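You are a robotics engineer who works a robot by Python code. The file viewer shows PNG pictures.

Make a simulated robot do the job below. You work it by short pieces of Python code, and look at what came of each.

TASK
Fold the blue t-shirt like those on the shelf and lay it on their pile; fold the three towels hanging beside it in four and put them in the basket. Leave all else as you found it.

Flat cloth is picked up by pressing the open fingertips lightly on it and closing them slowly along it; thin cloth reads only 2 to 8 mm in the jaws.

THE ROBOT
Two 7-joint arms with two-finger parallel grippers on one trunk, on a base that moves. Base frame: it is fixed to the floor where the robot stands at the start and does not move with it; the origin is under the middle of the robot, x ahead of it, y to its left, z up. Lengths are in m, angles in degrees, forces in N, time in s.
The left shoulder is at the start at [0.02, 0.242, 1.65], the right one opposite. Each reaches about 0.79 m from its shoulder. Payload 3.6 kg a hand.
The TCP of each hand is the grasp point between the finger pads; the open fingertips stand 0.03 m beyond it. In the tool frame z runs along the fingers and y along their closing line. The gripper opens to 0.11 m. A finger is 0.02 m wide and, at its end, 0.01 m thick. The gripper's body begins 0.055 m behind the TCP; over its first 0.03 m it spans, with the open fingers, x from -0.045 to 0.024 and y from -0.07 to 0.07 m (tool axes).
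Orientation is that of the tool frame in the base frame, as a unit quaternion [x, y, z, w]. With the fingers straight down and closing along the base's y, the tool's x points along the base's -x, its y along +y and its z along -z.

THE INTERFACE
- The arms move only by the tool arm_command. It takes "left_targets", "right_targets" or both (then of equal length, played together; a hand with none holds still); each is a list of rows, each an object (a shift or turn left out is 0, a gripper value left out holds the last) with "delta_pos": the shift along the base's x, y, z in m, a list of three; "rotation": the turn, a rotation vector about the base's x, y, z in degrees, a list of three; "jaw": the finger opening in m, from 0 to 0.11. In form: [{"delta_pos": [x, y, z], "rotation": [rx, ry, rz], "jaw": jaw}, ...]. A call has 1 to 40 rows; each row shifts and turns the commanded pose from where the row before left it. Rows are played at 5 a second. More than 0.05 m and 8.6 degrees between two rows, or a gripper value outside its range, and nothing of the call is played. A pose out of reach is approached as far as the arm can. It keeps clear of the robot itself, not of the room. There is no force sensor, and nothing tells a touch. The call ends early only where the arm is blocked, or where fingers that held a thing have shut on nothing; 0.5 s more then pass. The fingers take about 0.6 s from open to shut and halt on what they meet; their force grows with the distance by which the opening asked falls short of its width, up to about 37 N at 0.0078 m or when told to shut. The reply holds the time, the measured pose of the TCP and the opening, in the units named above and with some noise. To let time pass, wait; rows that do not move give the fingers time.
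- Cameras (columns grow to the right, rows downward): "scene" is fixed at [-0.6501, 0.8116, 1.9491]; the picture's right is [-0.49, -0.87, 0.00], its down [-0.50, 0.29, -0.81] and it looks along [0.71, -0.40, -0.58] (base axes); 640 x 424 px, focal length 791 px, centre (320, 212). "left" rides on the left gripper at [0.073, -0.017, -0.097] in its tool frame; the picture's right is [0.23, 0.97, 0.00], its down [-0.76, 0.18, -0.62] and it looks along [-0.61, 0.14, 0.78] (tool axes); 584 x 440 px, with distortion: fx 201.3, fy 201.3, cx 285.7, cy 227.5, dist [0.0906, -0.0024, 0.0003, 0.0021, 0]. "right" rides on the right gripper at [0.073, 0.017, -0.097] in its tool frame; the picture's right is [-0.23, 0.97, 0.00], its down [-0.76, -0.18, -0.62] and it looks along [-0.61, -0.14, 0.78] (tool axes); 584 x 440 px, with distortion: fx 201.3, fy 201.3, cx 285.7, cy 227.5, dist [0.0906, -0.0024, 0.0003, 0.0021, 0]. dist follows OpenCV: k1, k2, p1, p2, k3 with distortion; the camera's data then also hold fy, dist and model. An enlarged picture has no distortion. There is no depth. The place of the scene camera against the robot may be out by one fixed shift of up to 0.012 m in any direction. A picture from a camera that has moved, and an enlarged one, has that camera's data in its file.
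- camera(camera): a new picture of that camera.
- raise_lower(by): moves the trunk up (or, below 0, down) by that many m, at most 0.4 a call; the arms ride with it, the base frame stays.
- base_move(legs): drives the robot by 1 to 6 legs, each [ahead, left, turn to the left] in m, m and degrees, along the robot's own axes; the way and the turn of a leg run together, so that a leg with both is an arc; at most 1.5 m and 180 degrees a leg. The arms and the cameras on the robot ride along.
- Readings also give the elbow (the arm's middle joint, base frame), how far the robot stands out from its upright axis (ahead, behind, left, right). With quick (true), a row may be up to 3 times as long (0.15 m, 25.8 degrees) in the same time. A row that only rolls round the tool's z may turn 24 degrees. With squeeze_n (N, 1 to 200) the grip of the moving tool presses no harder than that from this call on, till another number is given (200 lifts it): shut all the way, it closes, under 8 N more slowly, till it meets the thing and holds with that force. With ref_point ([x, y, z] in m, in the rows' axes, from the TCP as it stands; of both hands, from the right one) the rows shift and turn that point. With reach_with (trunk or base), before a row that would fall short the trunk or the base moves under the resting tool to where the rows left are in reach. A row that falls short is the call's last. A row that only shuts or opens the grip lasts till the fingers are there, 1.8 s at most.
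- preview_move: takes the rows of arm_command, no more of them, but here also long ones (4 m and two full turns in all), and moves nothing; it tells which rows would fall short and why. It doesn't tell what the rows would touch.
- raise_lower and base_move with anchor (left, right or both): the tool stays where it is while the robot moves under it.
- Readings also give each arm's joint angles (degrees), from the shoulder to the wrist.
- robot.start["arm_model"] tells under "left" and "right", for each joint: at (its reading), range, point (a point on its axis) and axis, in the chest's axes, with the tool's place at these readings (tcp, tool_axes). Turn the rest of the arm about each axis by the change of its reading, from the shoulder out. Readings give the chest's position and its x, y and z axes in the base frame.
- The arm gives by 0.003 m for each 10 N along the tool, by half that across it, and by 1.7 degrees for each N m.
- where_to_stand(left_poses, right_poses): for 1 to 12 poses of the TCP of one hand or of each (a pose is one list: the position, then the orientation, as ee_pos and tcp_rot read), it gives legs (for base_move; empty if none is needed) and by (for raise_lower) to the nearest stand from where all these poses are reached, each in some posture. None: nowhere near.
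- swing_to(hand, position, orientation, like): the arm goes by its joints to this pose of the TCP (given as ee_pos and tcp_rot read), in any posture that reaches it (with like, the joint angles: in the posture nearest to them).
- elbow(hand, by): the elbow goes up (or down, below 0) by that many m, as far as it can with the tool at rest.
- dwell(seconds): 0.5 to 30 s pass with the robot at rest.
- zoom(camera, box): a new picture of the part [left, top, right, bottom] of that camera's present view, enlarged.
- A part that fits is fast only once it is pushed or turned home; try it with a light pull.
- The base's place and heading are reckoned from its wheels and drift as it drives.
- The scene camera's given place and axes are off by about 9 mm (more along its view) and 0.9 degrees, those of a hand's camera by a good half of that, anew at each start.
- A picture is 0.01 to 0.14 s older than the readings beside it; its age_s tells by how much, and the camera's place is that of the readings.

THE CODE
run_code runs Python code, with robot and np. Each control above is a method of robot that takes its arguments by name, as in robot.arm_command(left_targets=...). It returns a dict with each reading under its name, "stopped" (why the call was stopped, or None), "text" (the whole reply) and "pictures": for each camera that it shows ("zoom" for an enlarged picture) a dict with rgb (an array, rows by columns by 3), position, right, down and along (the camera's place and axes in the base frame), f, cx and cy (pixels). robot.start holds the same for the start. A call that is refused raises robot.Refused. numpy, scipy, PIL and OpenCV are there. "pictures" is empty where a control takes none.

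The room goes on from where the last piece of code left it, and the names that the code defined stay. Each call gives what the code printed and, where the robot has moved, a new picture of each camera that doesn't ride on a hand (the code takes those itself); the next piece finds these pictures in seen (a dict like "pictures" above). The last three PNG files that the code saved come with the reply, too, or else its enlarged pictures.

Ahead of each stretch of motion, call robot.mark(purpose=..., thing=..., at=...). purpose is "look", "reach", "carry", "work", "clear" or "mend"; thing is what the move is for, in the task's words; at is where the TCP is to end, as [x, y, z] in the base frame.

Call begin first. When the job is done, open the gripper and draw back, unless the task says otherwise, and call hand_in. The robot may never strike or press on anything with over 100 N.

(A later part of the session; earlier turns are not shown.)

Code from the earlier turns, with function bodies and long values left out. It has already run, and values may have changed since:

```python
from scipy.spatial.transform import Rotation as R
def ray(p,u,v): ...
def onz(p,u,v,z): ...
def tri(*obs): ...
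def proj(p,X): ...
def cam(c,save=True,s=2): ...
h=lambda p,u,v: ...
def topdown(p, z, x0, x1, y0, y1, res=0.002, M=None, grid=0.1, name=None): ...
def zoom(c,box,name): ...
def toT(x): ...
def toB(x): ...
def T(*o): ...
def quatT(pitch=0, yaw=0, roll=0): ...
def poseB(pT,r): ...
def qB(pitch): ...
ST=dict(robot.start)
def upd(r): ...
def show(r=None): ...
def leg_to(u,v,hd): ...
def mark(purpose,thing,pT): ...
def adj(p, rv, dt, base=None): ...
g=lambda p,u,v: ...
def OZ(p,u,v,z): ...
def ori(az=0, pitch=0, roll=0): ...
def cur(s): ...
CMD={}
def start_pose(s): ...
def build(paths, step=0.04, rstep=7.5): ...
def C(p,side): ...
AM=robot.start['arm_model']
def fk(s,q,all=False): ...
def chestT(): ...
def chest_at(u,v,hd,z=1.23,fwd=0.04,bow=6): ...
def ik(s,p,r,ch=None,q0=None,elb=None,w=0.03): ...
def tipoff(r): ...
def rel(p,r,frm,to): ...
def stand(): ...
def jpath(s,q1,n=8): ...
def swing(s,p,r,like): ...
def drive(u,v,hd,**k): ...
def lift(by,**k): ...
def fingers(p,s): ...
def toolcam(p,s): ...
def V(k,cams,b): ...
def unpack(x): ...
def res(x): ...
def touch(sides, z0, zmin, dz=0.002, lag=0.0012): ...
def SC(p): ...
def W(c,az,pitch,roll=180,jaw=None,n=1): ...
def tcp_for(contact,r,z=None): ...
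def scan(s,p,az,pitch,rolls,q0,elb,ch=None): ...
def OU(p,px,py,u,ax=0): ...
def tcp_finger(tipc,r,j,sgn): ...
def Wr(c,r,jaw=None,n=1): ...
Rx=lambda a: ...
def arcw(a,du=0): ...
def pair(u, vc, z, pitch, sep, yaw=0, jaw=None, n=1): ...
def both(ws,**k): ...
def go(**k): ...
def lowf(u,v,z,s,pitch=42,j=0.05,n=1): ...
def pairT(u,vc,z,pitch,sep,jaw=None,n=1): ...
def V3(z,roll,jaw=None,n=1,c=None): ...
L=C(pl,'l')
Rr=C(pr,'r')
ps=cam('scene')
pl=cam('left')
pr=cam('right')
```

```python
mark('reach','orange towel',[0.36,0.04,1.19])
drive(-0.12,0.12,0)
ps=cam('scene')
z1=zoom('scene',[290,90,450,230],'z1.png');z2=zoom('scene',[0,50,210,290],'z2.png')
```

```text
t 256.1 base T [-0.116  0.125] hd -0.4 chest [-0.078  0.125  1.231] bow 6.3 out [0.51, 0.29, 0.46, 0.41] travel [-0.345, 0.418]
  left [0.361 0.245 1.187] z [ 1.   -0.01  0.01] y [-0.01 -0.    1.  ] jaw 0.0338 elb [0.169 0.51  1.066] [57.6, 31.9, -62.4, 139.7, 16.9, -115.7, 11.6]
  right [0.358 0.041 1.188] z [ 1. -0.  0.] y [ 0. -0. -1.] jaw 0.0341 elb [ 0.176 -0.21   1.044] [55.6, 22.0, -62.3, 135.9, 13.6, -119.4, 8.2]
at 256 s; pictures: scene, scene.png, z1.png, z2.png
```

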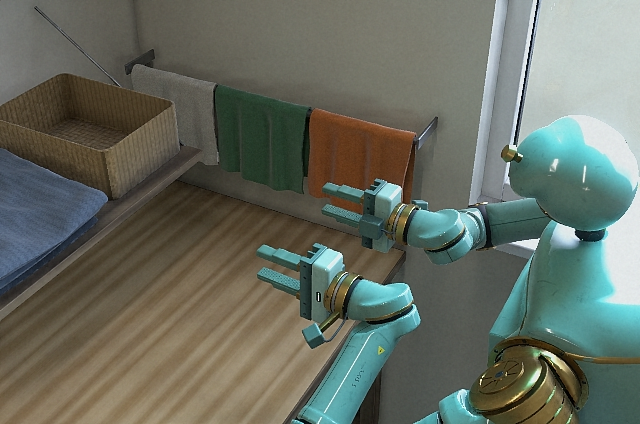

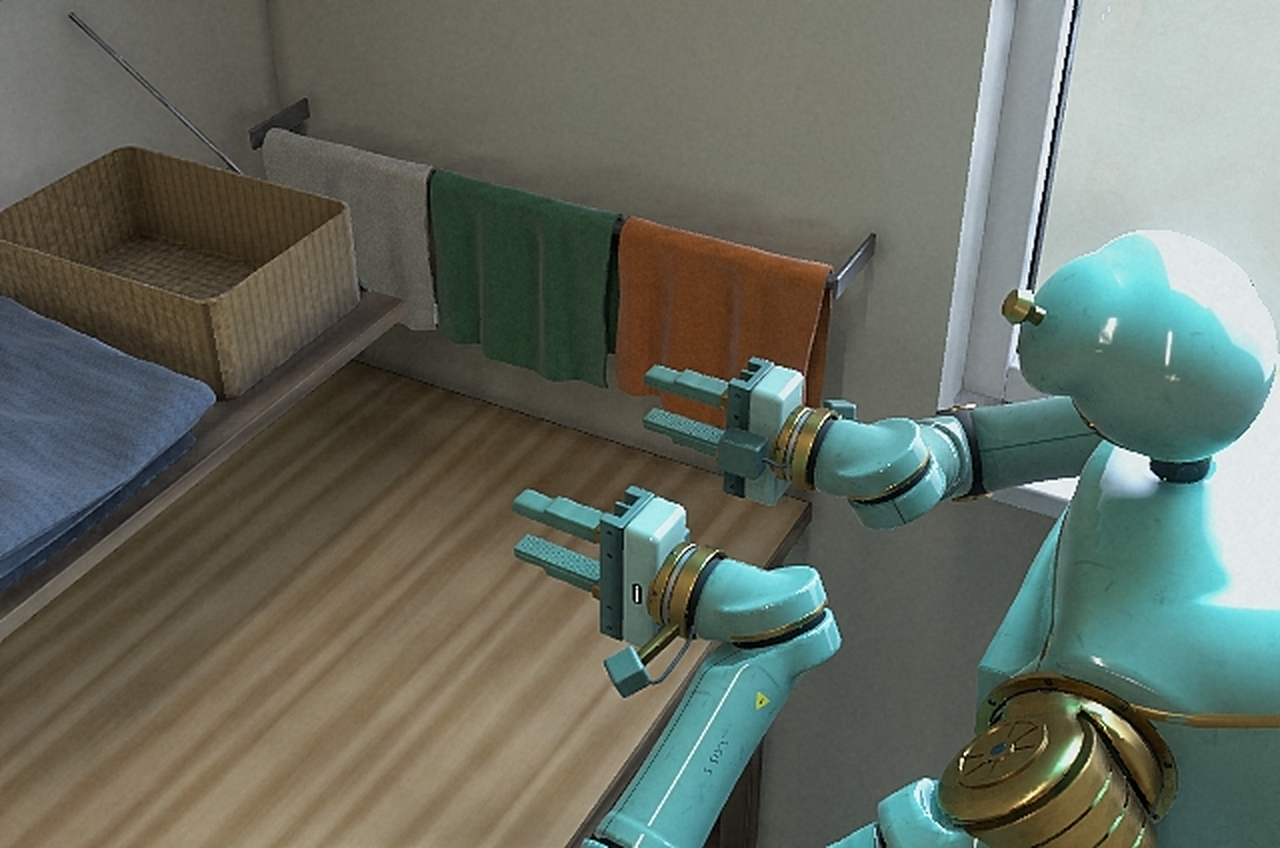

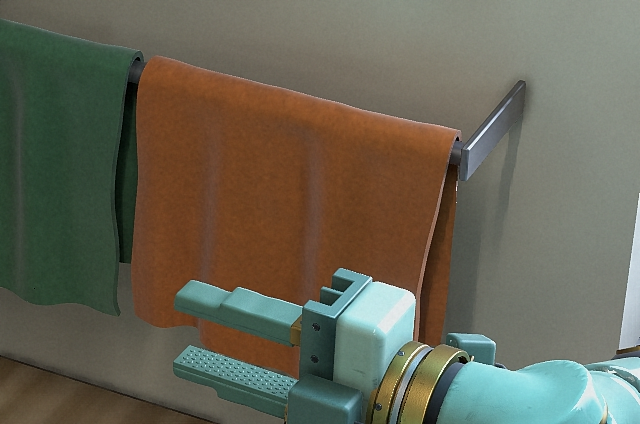

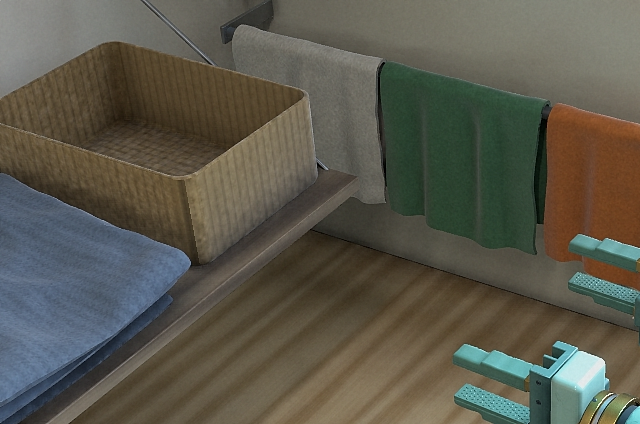

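```python
S=SC(ps);Z1=SC(z1);Z2=SC(z2)
for nm,px in [('front bot',(798,446)),('back bot',(820,406)),('top',(828,265))]:
    print(nm,[OU(*h(S,*px),u) for u in (0.365,0.375)],OU(*h(S,*px),-0.286,ax=1))
for nm,px in [('o top near',(458,129)),('o top far',(152,56)),('o bot far',(135,316)),('g top near',(140,51)),('g fbot near',(118,316)),('g bbot near',(121,262))]:
    print(nm,OU(Z1,*px,-0.286,ax=1),OU(Z1,*px,-0.27,ax=1),OU(Z1,*px,-0.30,ax=1))
for nm,px in [('g top far',(388,62)),('g bot far',(388,207)),('gr top near',(381,58)),('gr top far',(240,25)),('gr bot near',(385,203))]:
    print(nm,OU(Z2,*px,-0.286,ax=1),OU(Z2,*px,-0.27,ax=1))
for nm,px in [('rim NL',(185,177)),('rim NR',(308,91)),('rim FR',(110,41))]:
    print(nm,OZ(Z2,*px,1.235))
print('base NL',OZ(Z2,200,264,1.12),'base NR',OZ(Z2,317,180,1.12),'inner FR',OZ(Z2,123,119,1.125))
z3=zoom('scene',[380,110,440,170],'z3.png');z4=zoom('scene',[0,60,190,205],'z4.png');z5=zoom('scene',[270,95,350,200],'z5.png')
```

```text
front bot [array([ 0.365 , -0.2541,  0.9587]), array([ 0.375 , -0.2799,  0.9387])] [ 0.3774 -0.286   0.9339]
back bot [array([ 0.365 , -0.311 ,  0.9761]), array([ 0.375 , -0.3379,  0.9565])] [ 0.3557 -0.286   0.9943]
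top [array([ 0.365 , -0.3008,  1.1566]), array([ 0.375 , -0.3275,  1.1406])] [ 0.3595 -0.286   1.1655]
o top near [ 0.3556 -0.286   1.1657] [ 0.3496 -0.27    1.1753] [ 0.3608 -0.3     1.1574]
o top far [ 0.587  -0.286   1.1618] [ 0.5782 -0.27    1.1714] [ 0.5947 -0.3     1.1533]
o bot far [ 0.6023 -0.286   0.9367] [ 0.5933 -0.27    0.9491] [ 0.6101 -0.3     0.9259]
g top near [ 0.5966 -0.286   1.1633] [ 0.5877 -0.27    1.1729] [ 0.6044 -0.3     1.1549]
g fbot near [ 0.6171 -0.286   0.9319] [ 0.608  -0.27    0.9443] [ 0.6251 -0.3     0.921 ]
g bbot near [ 0.614  -0.286   0.9818] [ 0.6049 -0.27    0.9936] [ 0.6219 -0.3     0.9714]
g top far [ 0.8298 -0.286   1.1595] [ 0.8181 -0.27    1.1691]
g bot far [ 0.849  -0.286   0.9366] [ 0.8371 -0.27    0.9489]
gr top near [ 0.8403 -0.286   1.1626] [ 0.8285 -0.27    1.1723]
gr top far [ 1.0682 -0.286   1.158 ] [ 1.0536 -0.27    1.1677]
gr bot near [ 0.8535 -0.286   0.9417] [ 0.8415 -0.27    0.954 ]
rim NL [0.771 0.15  1.235]
rim NR [ 0.776 -0.059  1.235]
rim FR [ 1.058 -0.05   1.235]
base NL [0.782 0.14  1.12 ] base NR [ 0.777 -0.058  1.12 ] inner FR [ 1.07  -0.056  1.125]
at 256 s; pictures: z3.png, z4.png, z5.png
```

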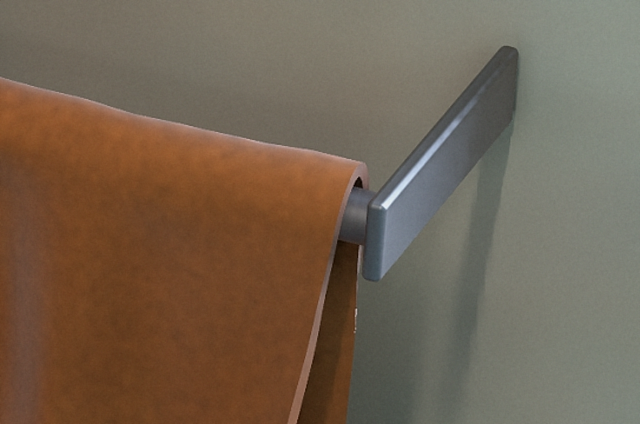

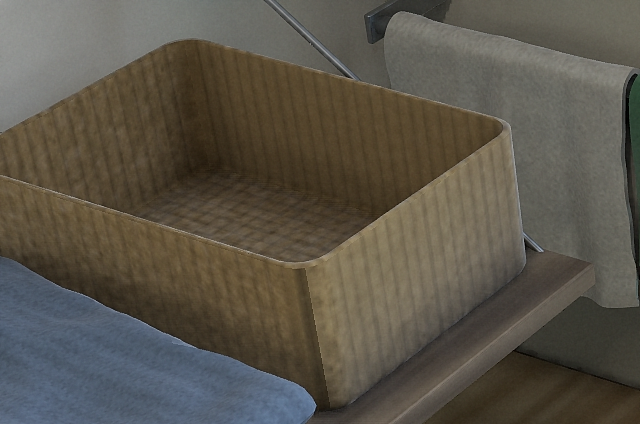

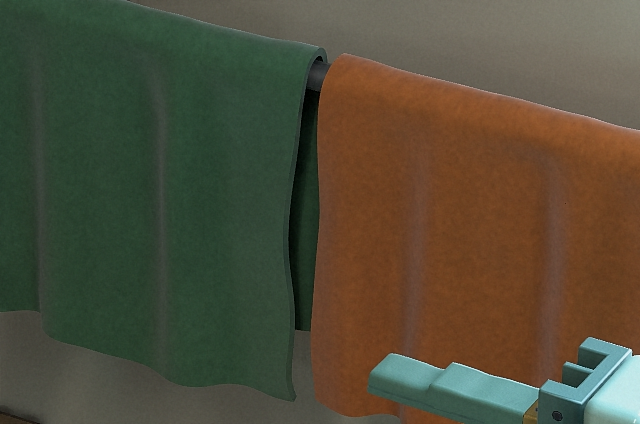

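```python
pl=cam('left')
def rp(al,th,camtop=True):
    # right-hand pose: fingers lean al toward +u, and the hand is tilted th about the u axis (th>0: hand on the +v side, fingers toward -v)
    return R.from_euler('x',-th,degrees=True)*ori(0,al,180 if camtop else 0)
print(rp(45,45).as_matrix().round(2))
print(AM['right']['range'])
for al,th in [(45,0),(45,30),(45,45),(30,45),(30,30),(20,45)]:
    r=rp(al,th);w=Wr([0.475,-0.286,1.14],r)
    q,e,Wp=ik('right',w[0],r,elb=[0.1,-0.2,1.1],w=0.01);print(al,th,q.round(),round(e,4),Wp[3].round(2),Wp[5].round(2))
for al,th in [(45,-25),(30,-30),(20,-35)]:
    r=rp(al,th);w=Wr([0.473,-0.02,0.80],r)
    q,e,Wp=ik('right',w[0],r,elb=[0.1,-0.2,1.0],w=0.01);print(al,th,q.round(),round(e,4),Wp[3].round(2),Wp[5].round(2))
```

```text
[[ 0.71 -0.    0.71]
 [ 0.5  -0.71 -0.5 ]
 [ 0.5   0.71 -0.5 ]]
[[-66.0, 170.0], [-23.0, 147.0], [-147.0, 147.0], [2.0, 144.0], [-164.0, 164.0], [-164.0, 164.0], [-172.0, 172.0]]
45 0 [  53.   21.   13.  103.   75. -139. -135.] 0.0 [ 0.17 -0.24  1.05] [ 0.32 -0.29  1.3 ]
45 30 [  49.   22.   -0.  110.   49. -131. -152.] 0.0 [ 0.16 -0.24  1.04] [ 0.32 -0.21  1.27]
45 45 [  46.   24.   -7.  112.   35. -124. -161.] 0.0 [ 0.15 -0.24  1.03] [ 0.32 -0.18  1.25]
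30 45 [  56.   22.  -15.  101.   46. -148. -141.] 0.0 [ 0.18 -0.23  1.06] [ 0.36 -0.15  1.27]
30 30 [  59.   22.   -7.   98.   65. -157. -130.] 0.0 [ 0.19 -0.23  1.08] [ 0.36 -0.19  1.31]
20 45 [  80.   40.  -54.   91.   95. -162.  -98.] 0.0 [ 0.19 -0.3   1.17] [ 0.4  -0.14  1.29]
45 -25 [  30.   27.  -44.   87.   32.  -46. -114.] 0.0 [ 0.08 -0.24  0.98] [ 0.32 -0.09  0.94]
30 -30 [  33.   22.  -31.   80.   62.  -63. -135.] 0.0 [ 0.09 -0.22  0.98] [ 0.36 -0.12  0.96]
20 -35 [  37.   19.  -26.   69.   77.  -75. -143.] 0.0 [ 0.12 -0.2   0.99] [ 0.4  -0.14  0.97]
at 256 s; pictures: left.png
```

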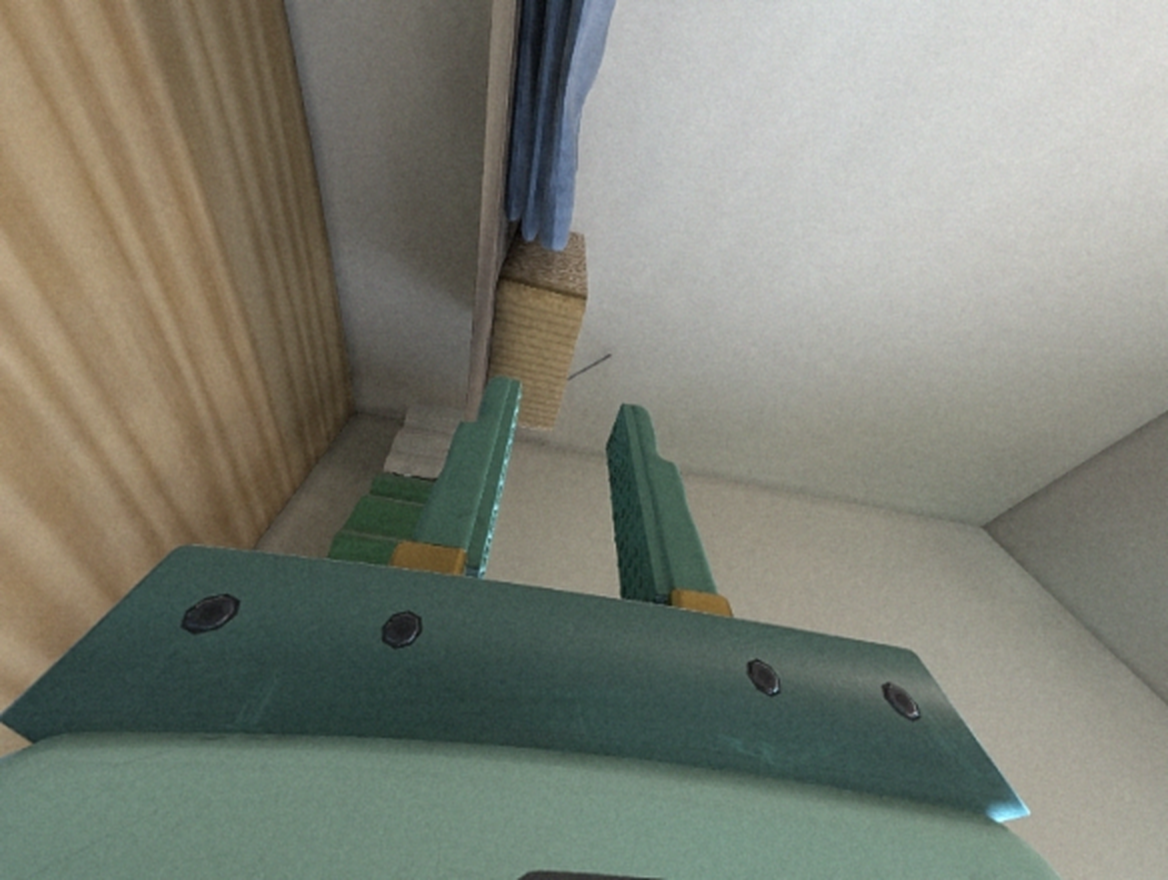

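```python
mark('reach','orange towel',[0.31,-0.235,1.25])
RO=rp(45,30)
go(right=[Wr([0.36,-0.08,1.23],ori(0,72,125),0.045),Wr([0.335,-0.245,1.225],RO,0.055)],
   left=[Wr([0.36,0.25,1.0],ori(0,90,-90),0.04),Wr([0.30,0.22,0.80],ori(0,90,-90),0.05)],step=0.045,rstep=8)
ps=cam('scene');pr=cam('right')
```

```text
Traceback (most recent call last):
  File "code97", line 3, in <module>
    go(right=[Wr([0.36,-0.08,1.23],ori(0,72,125),0.045),Wr([0.335,-0.245,1.225],RO,0.055)],
    ~~^^^^^^^^^^^^^^^^^^^^^^^^^^^^^^^^^^^^^^^^^^^^^^^^^^^^^^^^^^^^^^^^^^^^^^^^^^^^^^^^^^^^^
  File "code62", line 8, in go
    if 'fall short' in t and 'reach_with' not in k.get('kw',{}): raise RuntimeError(t)
                                                                 ^^^^^^^^^^^^^^^^^^^^^
RuntimeError: right hand would fall short: row 3, 4, 5, 6, 7, 8, 9 (row 3: joint 4 at its end (1 is at the shoulder); short by 0.026 m and 8.0 degrees; another posture of the arm reaches the last pose; with reach_with the robot looks for a place from which the rows are in reach)
at 256 s; pictures: scene
```

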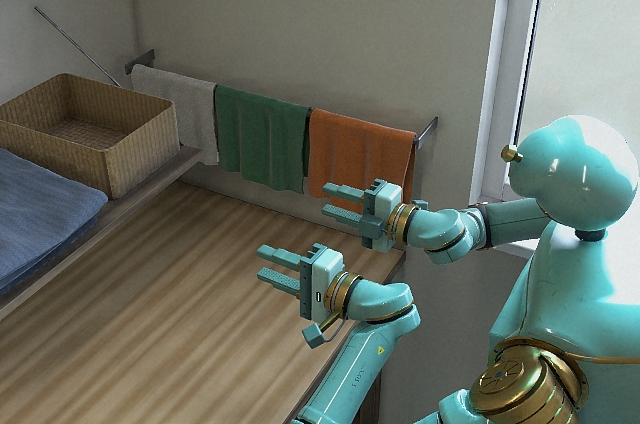

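```python
mark('reach','orange towel',[0.355,-0.235,1.245])
go(right=[Wr([0.41,-0.10,1.22],ori(0,68,128),0.045),Wr([0.375,-0.245,1.225],RO,0.055)],
   left=[Wr([0.37,0.25,1.0],ori(0,90,-90),0.04),Wr([0.30,0.22,0.80],ori(0,90,-90),0.05)],step=0.045,rstep=8)
ps=cam('scene');pr=cam('right')
```

```text
t 260.1 base T [-0.116  0.125] hd -0.4 chest [-0.078  0.126  1.231] bow 6.3 out [0.5, 0.29, 0.4, 0.59] travel [-0.345, 0.418]
  left [0.27  0.22  0.799] z [ 1. -0.  0.] y [0. 0. 1.] jaw 0.0489 elb [0.044 0.466 0.95 ] [26.8, 23.6, -93.9, 87.3, -39.5, -102.3, 57.9]
  right [ 0.354 -0.234  1.244] z [ 0.71 -0.35 -0.61] y [ 0.   -0.86  0.5 ] jaw 0.0541 elb [ 0.097 -0.388  1.219] [85.1, 64.1, -47.8, 129.1, 105.3, -140.8, -95.4]
at 260 s; pictures: scene, scene.png, right.png
```

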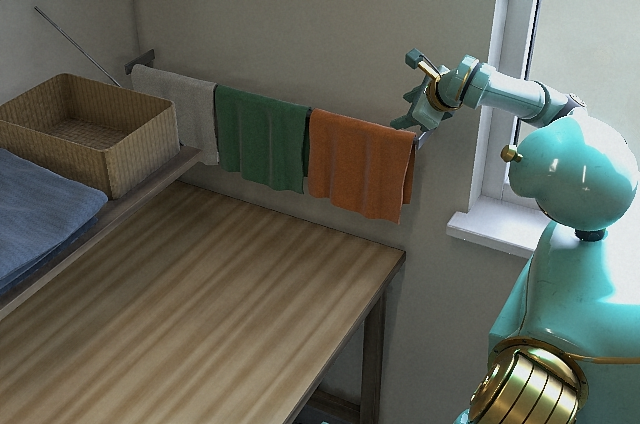

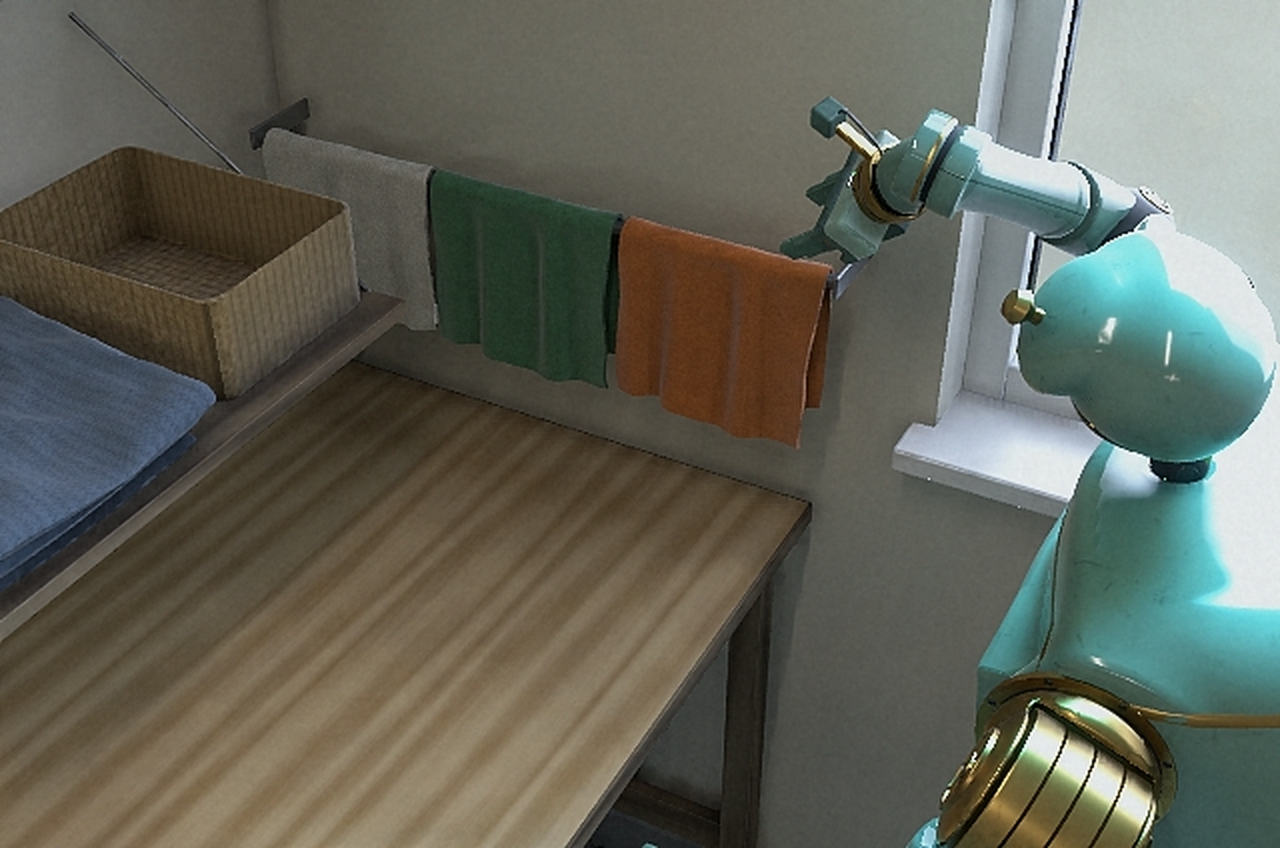

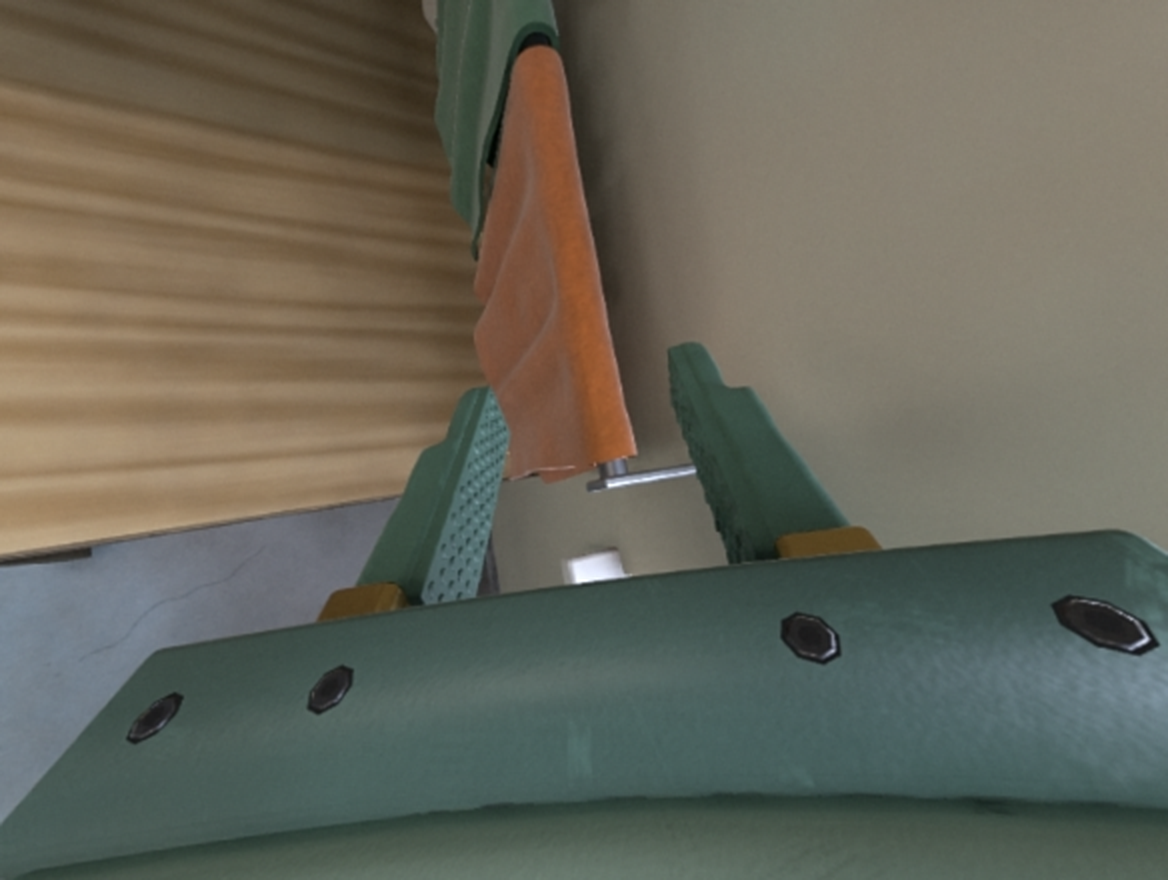

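```python
S=SC(ps);Rr=C(pr,'r')
print('sill back',OZ(*h(S,960,392),0.93),OZ(*h(S,1080,424),0.93),'sill front',OZ(*h(S,895,450),0.93))
za=zoom('right',[235,195,335,270],'z1.png');zb=zoom('scene',[370,120,430,230],'z2.png')
print(ST.keys())
print(toT(Rr['position']))
```

```text
sill back [ 0.258 -0.477  0.93 ] [ 0.118 -0.48   0.93 ] sill front [ 0.283 -0.335  0.93 ]
dict_keys(['stopped', 'text', 'time', 'left_ee_pos', 'left_tcp_rot', 'left_grip_width', 'left_joint angles', 'left_elbow', 'right_ee_pos', 'right_tcp_rot', 'right_grip_width', 'right_joint angles', 'right_elbow', 'trunk travel left (down, up)', 'robot x, y, heading', 'stands out', 'chest position', 'chest axes', 'pictures', 'arm_model', "left joints allow a turn about the tool's z of", "right joints allow a turn about the tool's z of", 'right hand out of reach, approached as far as the arm can'])
[ 0.33895292 -0.18954581  1.34120087]
at 260 s; pictures: z1.png, z2.png
```

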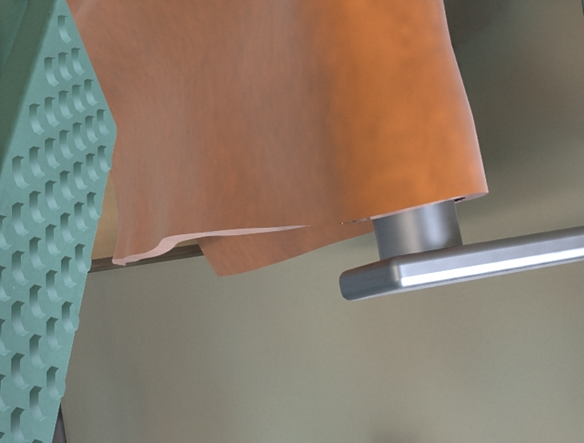

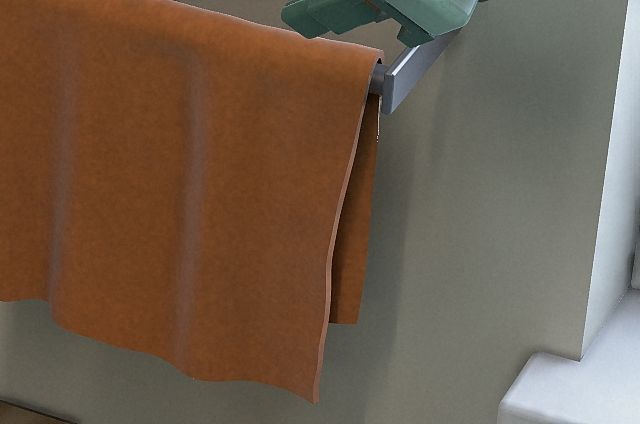

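```python
Za=C(za,'r');Zb=SC(zb)
print('front',T((Za,115,263),(Zb,316,403)))
print('back',T((Za,219,276),(Zb,357,324)))
print('bracket top front',T((Za,395,260),(Zb,388,70)))
print('bracket bot front',T((Za,343,290),(Zb,386,113)))
print('rail',T((Za,420,235),(Zb,377,79)))
print('rail edges',OZ(Za,376,235,1.145),OZ(Za,460,225,1.145))
for px in [(577,458),(636,452),(514,70),(560,55)]:
    print(px,OZ(*h(Rr,*px),1.148))
print('far top',T(h(Rr,537,46),h(S,630,219)))
print('far bot',T(h(Rr,476,278),h(S,619,388)))
print('green front near',T(h(Rr,477,260),h(S,606,388)))
print('green back near',T(h(Rr,492,165),h(S,612,353)))
```

```text
front (array([ 0.377, -0.286,  0.929]), [0.0001, 0.0001])
back (array([ 0.364, -0.309,  0.974]), [0.0, 0.0])
bracket top front (array([ 0.35 , -0.282,  1.156]), [0.0009, 0.0009])
bracket bot front (array([ 0.348, -0.282,  1.131]), [0.0001, 0.0001])
rail (array([ 0.357, -0.294,  1.143]), [0.0017, 0.0017])
rail edges [ 0.356 -0.284  1.145] [ 0.356 -0.302  1.145]
(577, 458) [ 0.364 -0.272  1.148]
(636, 452) [ 0.364 -0.307  1.148]
(514, 70) [ 0.582 -0.27   1.148]
(560, 55) [ 0.6   -0.3    1.148]
far top (array([ 0.582, -0.279,  1.163]), [0.0011, 0.0011])
far bot (array([ 0.593, -0.277,  0.944]), [0.0033, 0.0033])
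green front near (array([ 0.616, -0.282,  0.936]), [0.0006, 0.0006])
green back near (array([ 0.625, -0.284,  1.006]), [0.0259, 0.0259])
at 260 s; pictures: none, as the robot has not moved
```

```python
o=robot.elbow(hand='right',by=-0.17);CMD.pop('right',None);show(o);print(o['stopped'])
RAIL=np.array([0,-0.292,1.144])
def railpose(u,al,th,depth,off,jaw=None,n=1):
    # depth: tips past the rail's centre; off: shift of the hand toward the back (wall/top) side
    t=np.radians(th);w=np.array([0,-np.sin(t),-np.cos(t)]);b=np.array([0,-np.cos(t),np.sin(t)])
    return Wr(RAIL+[u,0,0]+depth*w+off*b,rp(al,th),jaw,n)
w=railpose(0.484,38,30,0.0,0)
print(ik('right',w[0],w[1])[0].round(),ik('right',w[0],w[1])[2][3].round(3))
```

```text
t 261.0 base T [-0.116  0.125] hd -0.4 chest [-0.078  0.126  1.231] bow 6.4 out [0.5, 0.29, 0.4, 0.57] travel [-0.345, 0.418]
  left [0.27  0.221 0.8  ] z [ 1. -0.  0.] y [0. 0. 1.] jaw 0.0489 elb [0.044 0.466 0.95 ] [26.9, 23.7, -93.9, 87.5, -39.4, -102.3, 57.8]
  right [ 0.354 -0.234  1.244] z [ 0.71 -0.35 -0.61] y [ 0.   -0.87  0.5 ] jaw 0.0541 elb [ 0.119 -0.368  1.178] [72.6, 56.6, -31.3, 129.1, 113.6, -159.3, -87.7]
None
[  68.   50.  -37.  102.   75. -125. -124.] [ 0.141 -0.343  1.147]
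at 261 s; pictures: scene
```

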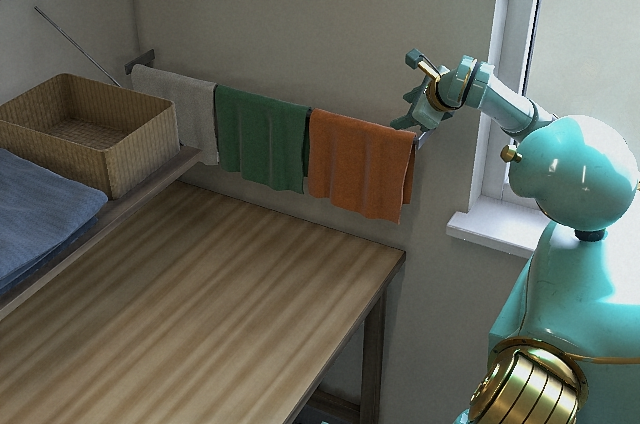

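```python
w=railpose(0.484,38,30,-0.002,-0.004,0.055)
mark('reach','orange towel',w[0])
go(right=[railpose(0.47,40,30,-0.045,-0.003,0.055),w+()],step=0.035)
ps=cam('scene');pr=cam('right');za=zoom('right',[215,120,385,250],'z1.png')
```

```text
t 262.6 base T [-0.116  0.125] hd -0.3 chest [-0.078  0.126  1.231] bow 6.4 out [0.61, 0.29, 0.4, 0.54] travel [-0.345, 0.418]
  left [0.271 0.22  0.8  ] z [ 1. -0.  0.] y [0. 0. 1.] jaw 0.0489 elb [0.045 0.465 0.95 ] [27.0, 23.6, -93.8, 87.4, -39.4, -102.3, 57.8]
  right [ 0.465 -0.276  1.164] z [ 0.61 -0.4  -0.68] y [-0.   -0.87  0.5 ] jaw 0.0541 elb [ 0.144 -0.338  1.143] [67.2, 48.3, -36.2, 102.5, 74.9, -127.2, -123.2]
at 263 s; pictures: scene, scene.png, right.png, z1.png
```

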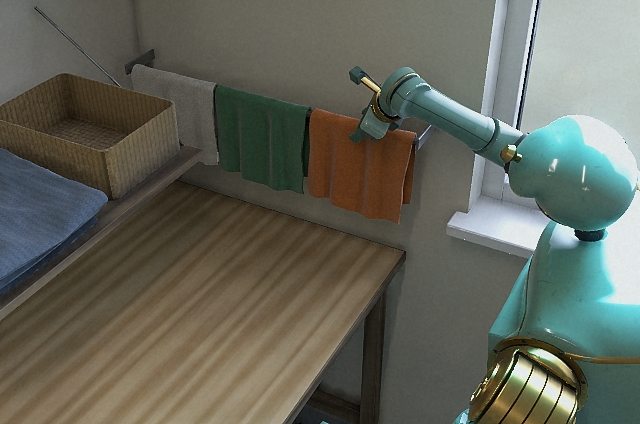

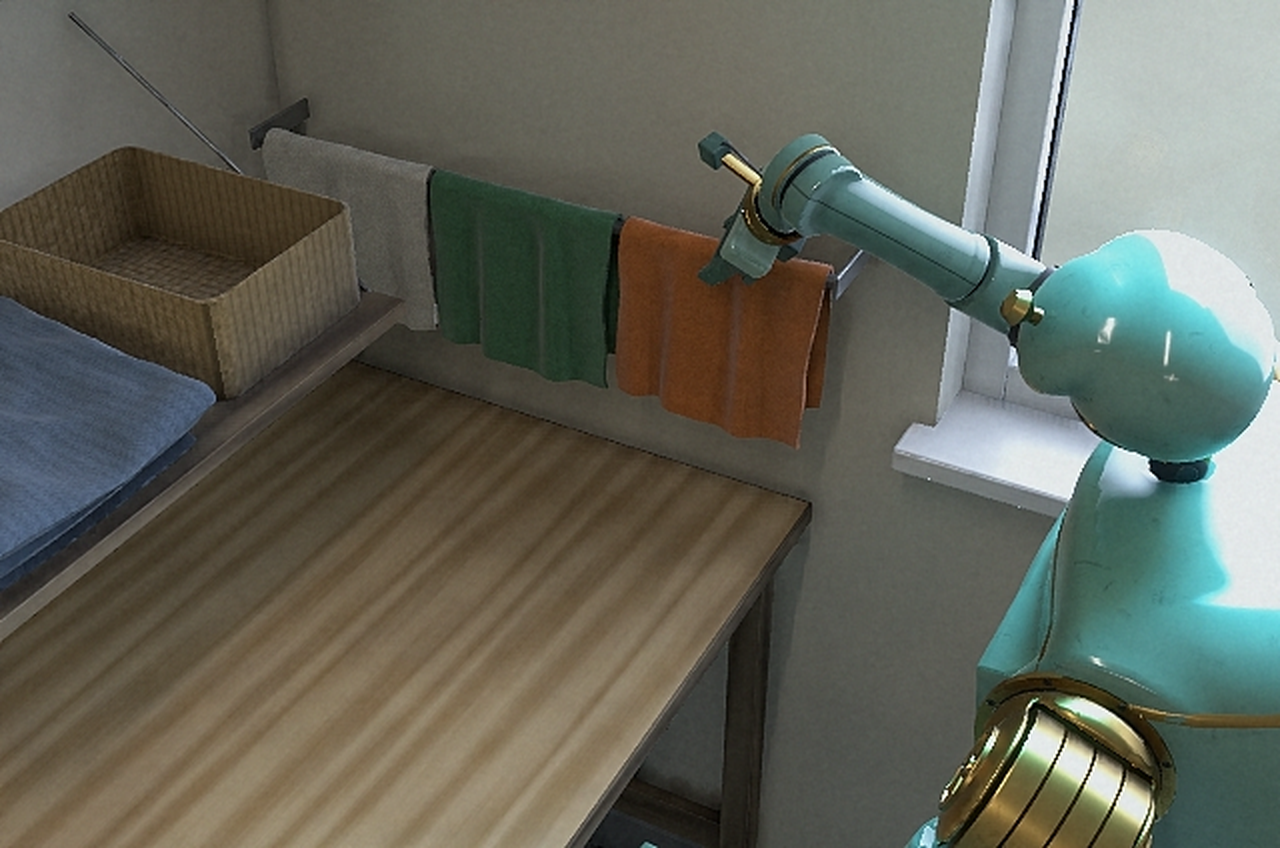

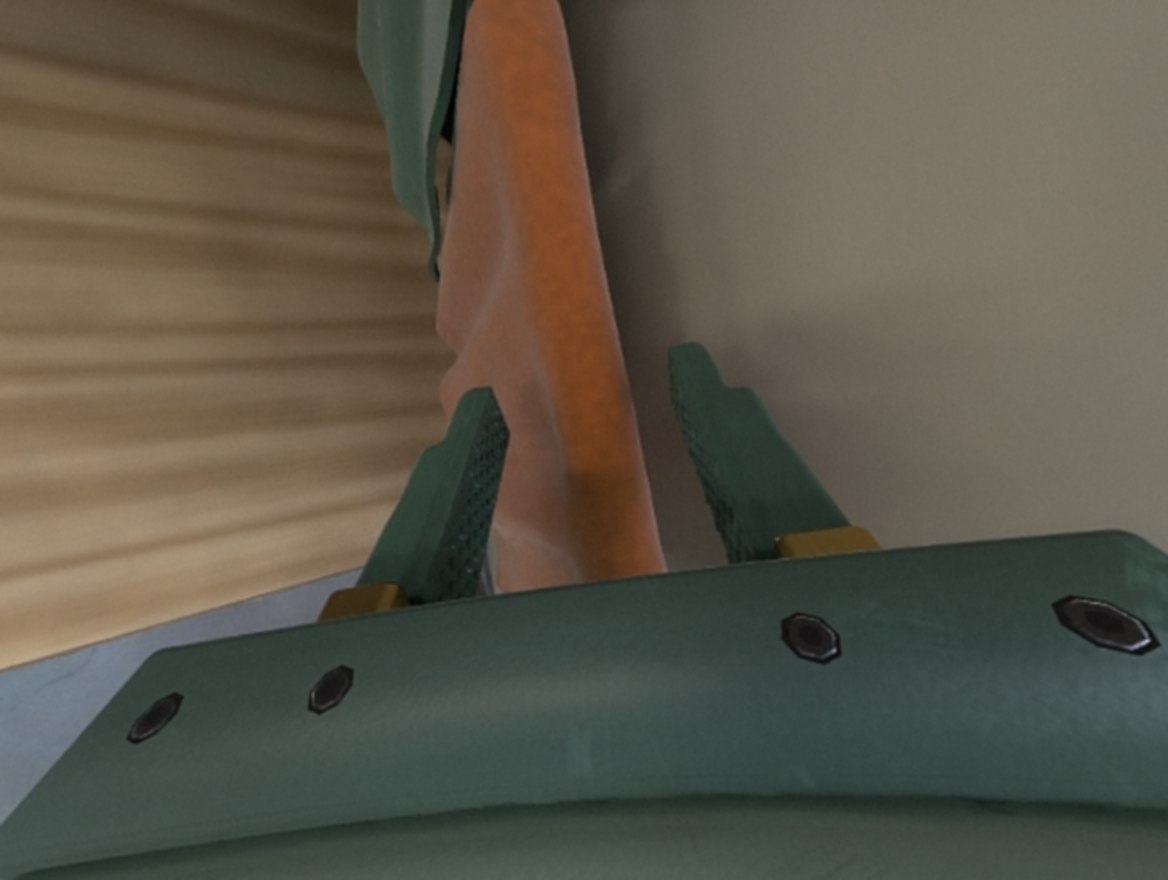

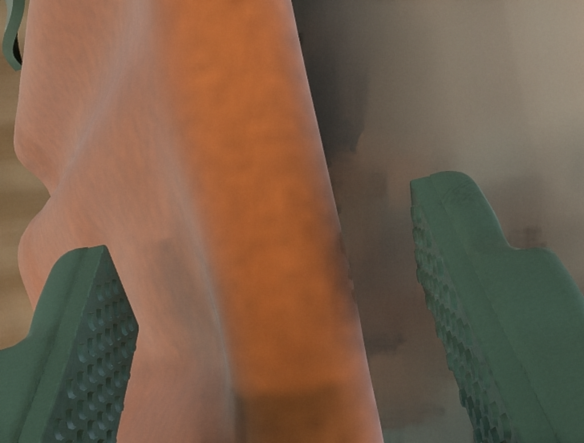

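```python
R2=C(pr,'r')
def sil(P,pxs,us=0.48):
    out=[]
    for px in pxs:
        o,d=ray(*h(P,*px));o=toT(o);d=toT(d)
        n=np.array([-d[2],d[1]]);n/=np.linalg.norm(n)
        t=-((o[1:]-RAIL[1:])@d[1:])/(d[1:]@d[1:])
        out.append((round(o[0]+t*d[0],3),n.round(2),round((o[1:]-RAIL[1:])@n,4)))
    return out
print(sil(Rr,[(636,452),(610,310),(585,180),(563,65)]))
print(sil(R2,[(665,570),(635,410),(600,245),(575,70)]))
print('back finger inner',sil(R2,[(668,352),(676,410)]),'front finger inner',sil(R2,[(492,388),(509,432)]))
p,r=cur('right');Q=r.as_matrix()
for sx in(1,-1):
  for sy in (1,-1):
    x=p+Q@np.array([0.01*sx,0.027*sy,0.03]);print(sx,sy,x.round(3),(proj(R2,toB(x)[None])[0]*2+.5).round())
```

```text
[(np.float64(0.363), array([ 0.85, -0.52]), np.float64(-0.0151)), (np.float64(0.445), array([ 0.86, -0.52]), np.float64(-0.0143)), (np.float64(0.524), array([ 0.86, -0.51]), np.float64(-0.012)), (np.float64(0.593), array([ 0.87, -0.5 ]), np.float64(-0.0097))]
[(np.float64(0.423), array([ 0.85, -0.53]), np.float64(-0.0119)), (np.float64(0.475), array([ 0.85, -0.53]), np.float64(-0.0117)), (np.float64(0.528), array([ 0.85, -0.52]), np.float64(-0.0095)), (np.float64(0.579), array([ 0.85, -0.52]), np.float64(-0.0103))]
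back finger inner [(np.float64(0.49), array([ 0.79, -0.61]), np.float64(-0.0246)), (np.float64(0.472), array([ 0.79, -0.61]), np.float64(-0.024))] front finger inner [(np.float64(0.489), array([ 0.97, -0.23]), np.float64(0.0325)), (np.float64(0.475), array([ 0.97, -0.25]), np.float64(0.0298))]
1 1 [ 0.491 -0.308  1.162] [[665. 346.]]
1 -1 [ 0.491 -0.262  1.135] [[494. 382.]]
-1 1 [ 0.475 -0.314  1.152] [[670. 403.]]
-1 -1 [ 0.475 -0.268  1.125] [[513. 432.]]
at 263 s; pictures: none, as the robot has not moved
```

```python
w=railpose(0.484,38,30,0.014,-0.004)
mark('work','orange towel',w[0])
go(right=[(None,None,0.036)],quiet=True,kw={'squeeze_n':4})
go(right=[(None,None,0.0)],kw={'squeeze_n':4})
j=ST['right_grip_width'];print(j)
if 0.018<j<0.04:
    go(right=[railpose(0.484,38,30,0.014,-0.004,None,4)])
pr=cam('right');zb=zoom('scene',[300,100,430,230],'z2.png')
```

```text
t 265.1 base T [-0.116  0.125] hd -0.4 chest [-0.078  0.125  1.231] bow 6.3 out [0.61, 0.29, 0.4, 0.54] travel [-0.345, 0.418]
  left [0.271 0.22  0.8  ] z [ 1. -0.  0.] y [0. 0. 1.] jaw 0.0489 elb [0.045 0.465 0.95 ] [27.0, 23.6, -93.8, 87.4, -39.4, -102.3, 57.8]
  right [ 0.465 -0.277  1.164] z [ 0.61 -0.4  -0.68] y [-0.01 -0.86  0.5 ] jaw 0.0221 elb [ 0.143 -0.339  1.143] [67.1, 48.4, -36.3, 102.6, 74.5, -127.0, -123.2]
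0.0221
t 266.6 base T [-0.116  0.125] hd -0.3 chest [-0.079  0.127  1.231] bow 6.3 out [0.61, 0.29, 0.4, 0.55] travel [-0.345, 0.418]
  left [0.27  0.221 0.8  ] z [ 1. -0.  0.] y [0. 0. 1.] jaw 0.0489 elb [0.044 0.466 0.95 ] [26.9, 23.6, -93.8, 87.4, -39.4, -102.3, 57.8]
  right [ 0.464 -0.281  1.156] z [ 0.62 -0.4  -0.67] y [-0.01 -0.86  0.51] jaw 0.0226 elb [ 0.137 -0.343  1.139] [65.4, 49.6, -36.1, 103.1, 72.3, -123.6, -124.8]
at 268 s; pictures: scene, right.png, z2.png
```

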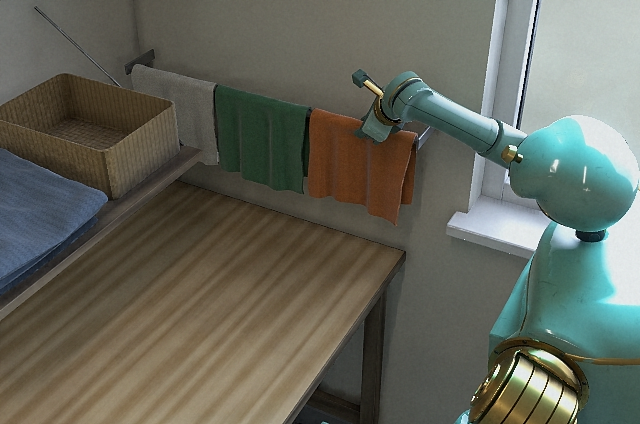

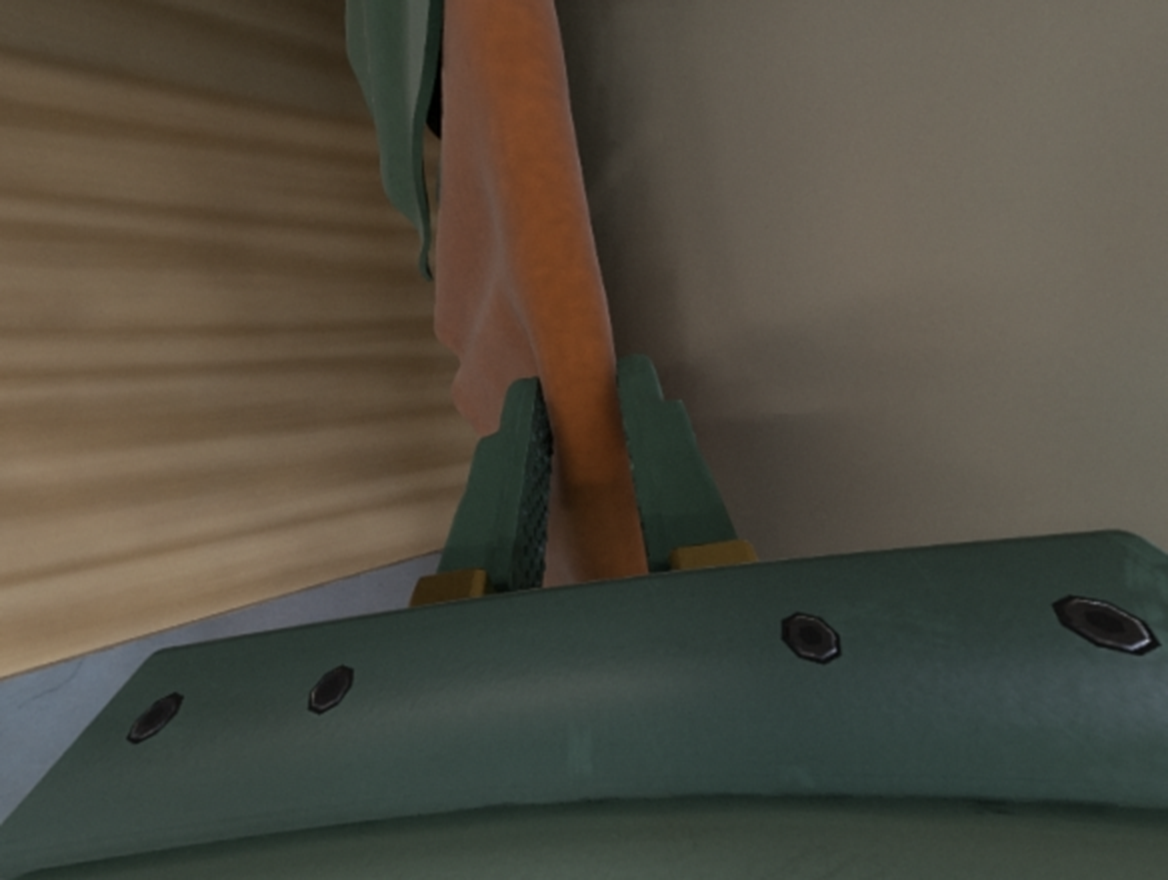

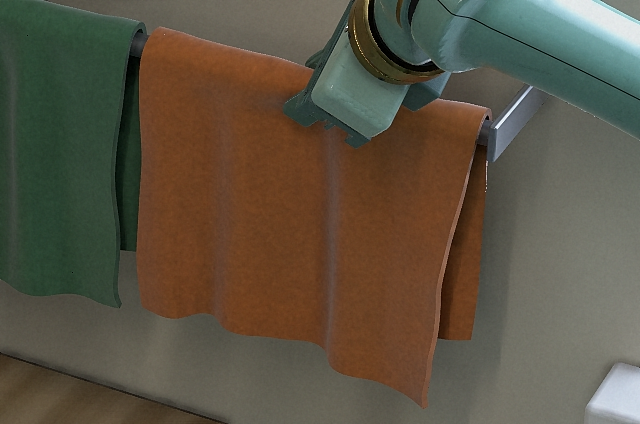

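```python
Zc=SC(zb)
print('front',OU(Zc,425,408,0.377),OU(Zc,425,408,-0.286,ax=1),'back',OU(Zc,472,340,0.364),OU(Zc,472,340,-0.309,ax=1))
print('mid now',[OU(Zc,*px,-0.28,ax=1) for px in [(330,360),(270,337),(225,328),(160,316),(142,305)]])
print('mid before',[OU(SC(ps),*h(SC(ps),*px)[1:],-0.28,ax=1) for px in [(730,432),(695,418),(665,406),(630,395),(619,388)]])
print(CMD['right'][0],cur('right')[0],(cur('right')[0]-CMD['right'][0]).round(4),(cur('right')[1]*CMD['right'][1].inv()).as_rotvec(degrees=True).round(2))
print(ST['text'])
za=zoom('right',[235,160,365,295],'z1.png');zc=zoom('scene',[335,105,405,160],'z2.png')
```

```text
front [ 0.377  -0.2768  0.9337] [ 0.3806 -0.286   0.9265] back [ 0.364  -0.3207  0.9665] [ 0.3597 -0.309   0.9751]
mid now [array([ 0.4494, -0.28  ,  0.9466]), array([ 0.4949, -0.28  ,  0.9506]), array([ 0.5295, -0.28  ,  0.9467]), array([ 0.5806, -0.28  ,  0.9402]), array([ 0.5949, -0.28  ,  0.9449])]
mid before [array([ 0.4569, -0.28  ,  0.9295]), array([ 0.5006, -0.28  ,  0.9339]), array([ 0.5386, -0.28  ,  0.9378]), array([ 0.5837, -0.28  ,  0.9382]), array([ 0.598 , -0.28  ,  0.9432])]
[ 0.46553016 -0.28371574  1.15034876] [ 0.46366628 -0.28144538  1.1564    ] [-0.0019  0.0023  0.0061] [-0.52 -0.73 -0.35]
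time: 266.6
left_ee_pos: [0.1156, 0.3293, 0.8]
left_tcp_rot: [0.347, 0.616, 0.616, 0.347]
left_grip_width: 0.0489
left_joint angles: [26.9, 23.6, -93.8, 87.4, -39.4, -102.3, 57.8]
left_elbow: [-0.204, 0.421, 0.9498]
right_ee_pos: [0.5424, 0.0004, 1.1564]
right_tcp_rot: [0.855, 0.324, 0.375, 0.155]
right_grip_width: 0.0226
right_joint angles: [65.4, 49.6, -36.1, 103.1, 72.3, -123.6, -124.8]
right_elbow: [0.295, -0.2223, 1.1391]
right joints allow a turn about the tool's z of: [360.0, -50.0]
trunk travel left (down, up): [-0.345, 0.418]
robot x, y, heading: [-0.1641, 0.0471, 31.0]
stands out: [0.61, 0.29, 0.4, 0.55]
chest position: [-0.1338, 0.0672, 1.2314]
chest axes: [[0.8506, 0.5143, -0.1097], [-0.5175, 0.8557, -0.0008], [0.0934, 0.0574, 0.994]]
at 268 s; pictures: z1.png, z2.png
```

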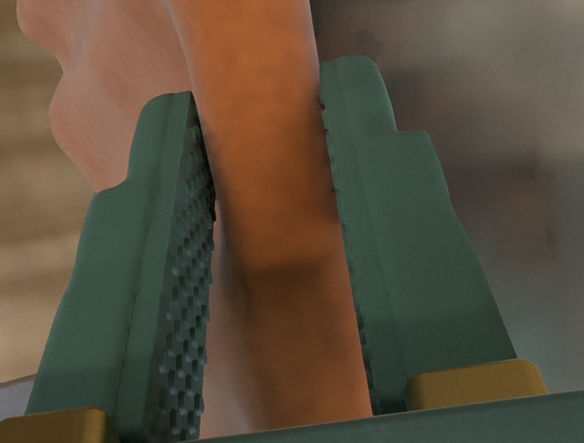

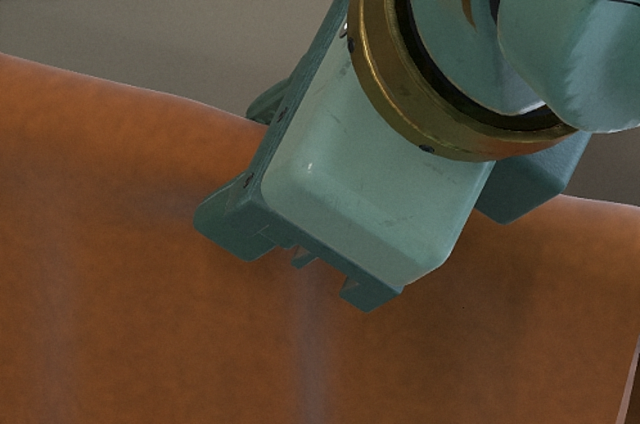

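```python
w=railpose(0.484,38,30,0.004,0.003)
mark('work','orange towel',w[0])
go(right=[railpose(0.484,38,30,0.010,-0.004,0.034,3),railpose(0.484,38,30,0.020,-0.003,None,2),railpose(0.484,38,30,0.020,0.003,None,3)],quiet=True)
print((cur('right')[0]-CMD['right'][0]).round(4),ST['right_grip_width'])
zb0=zoom('scene',[300,100,430,230],'z0.png')
go(right=[railpose(0.484,38,30,0.004,0.003,None,4)],quiet=True)
print((cur('right')[0]-CMD['right'][0]).round(4),ST['right_grip_width'])
zb=zoom('scene',[300,100,430,230],'z2.png');za=zoom('right',[215,120,385,295],'z1.png')
```

```text
[-0.0001 -0.0002 -0.0005] 0.0338
[-0.     -0.0004 -0.0001] 0.0338
at 273 s; pictures: scene, z0.png, z2.png, z1.png
```

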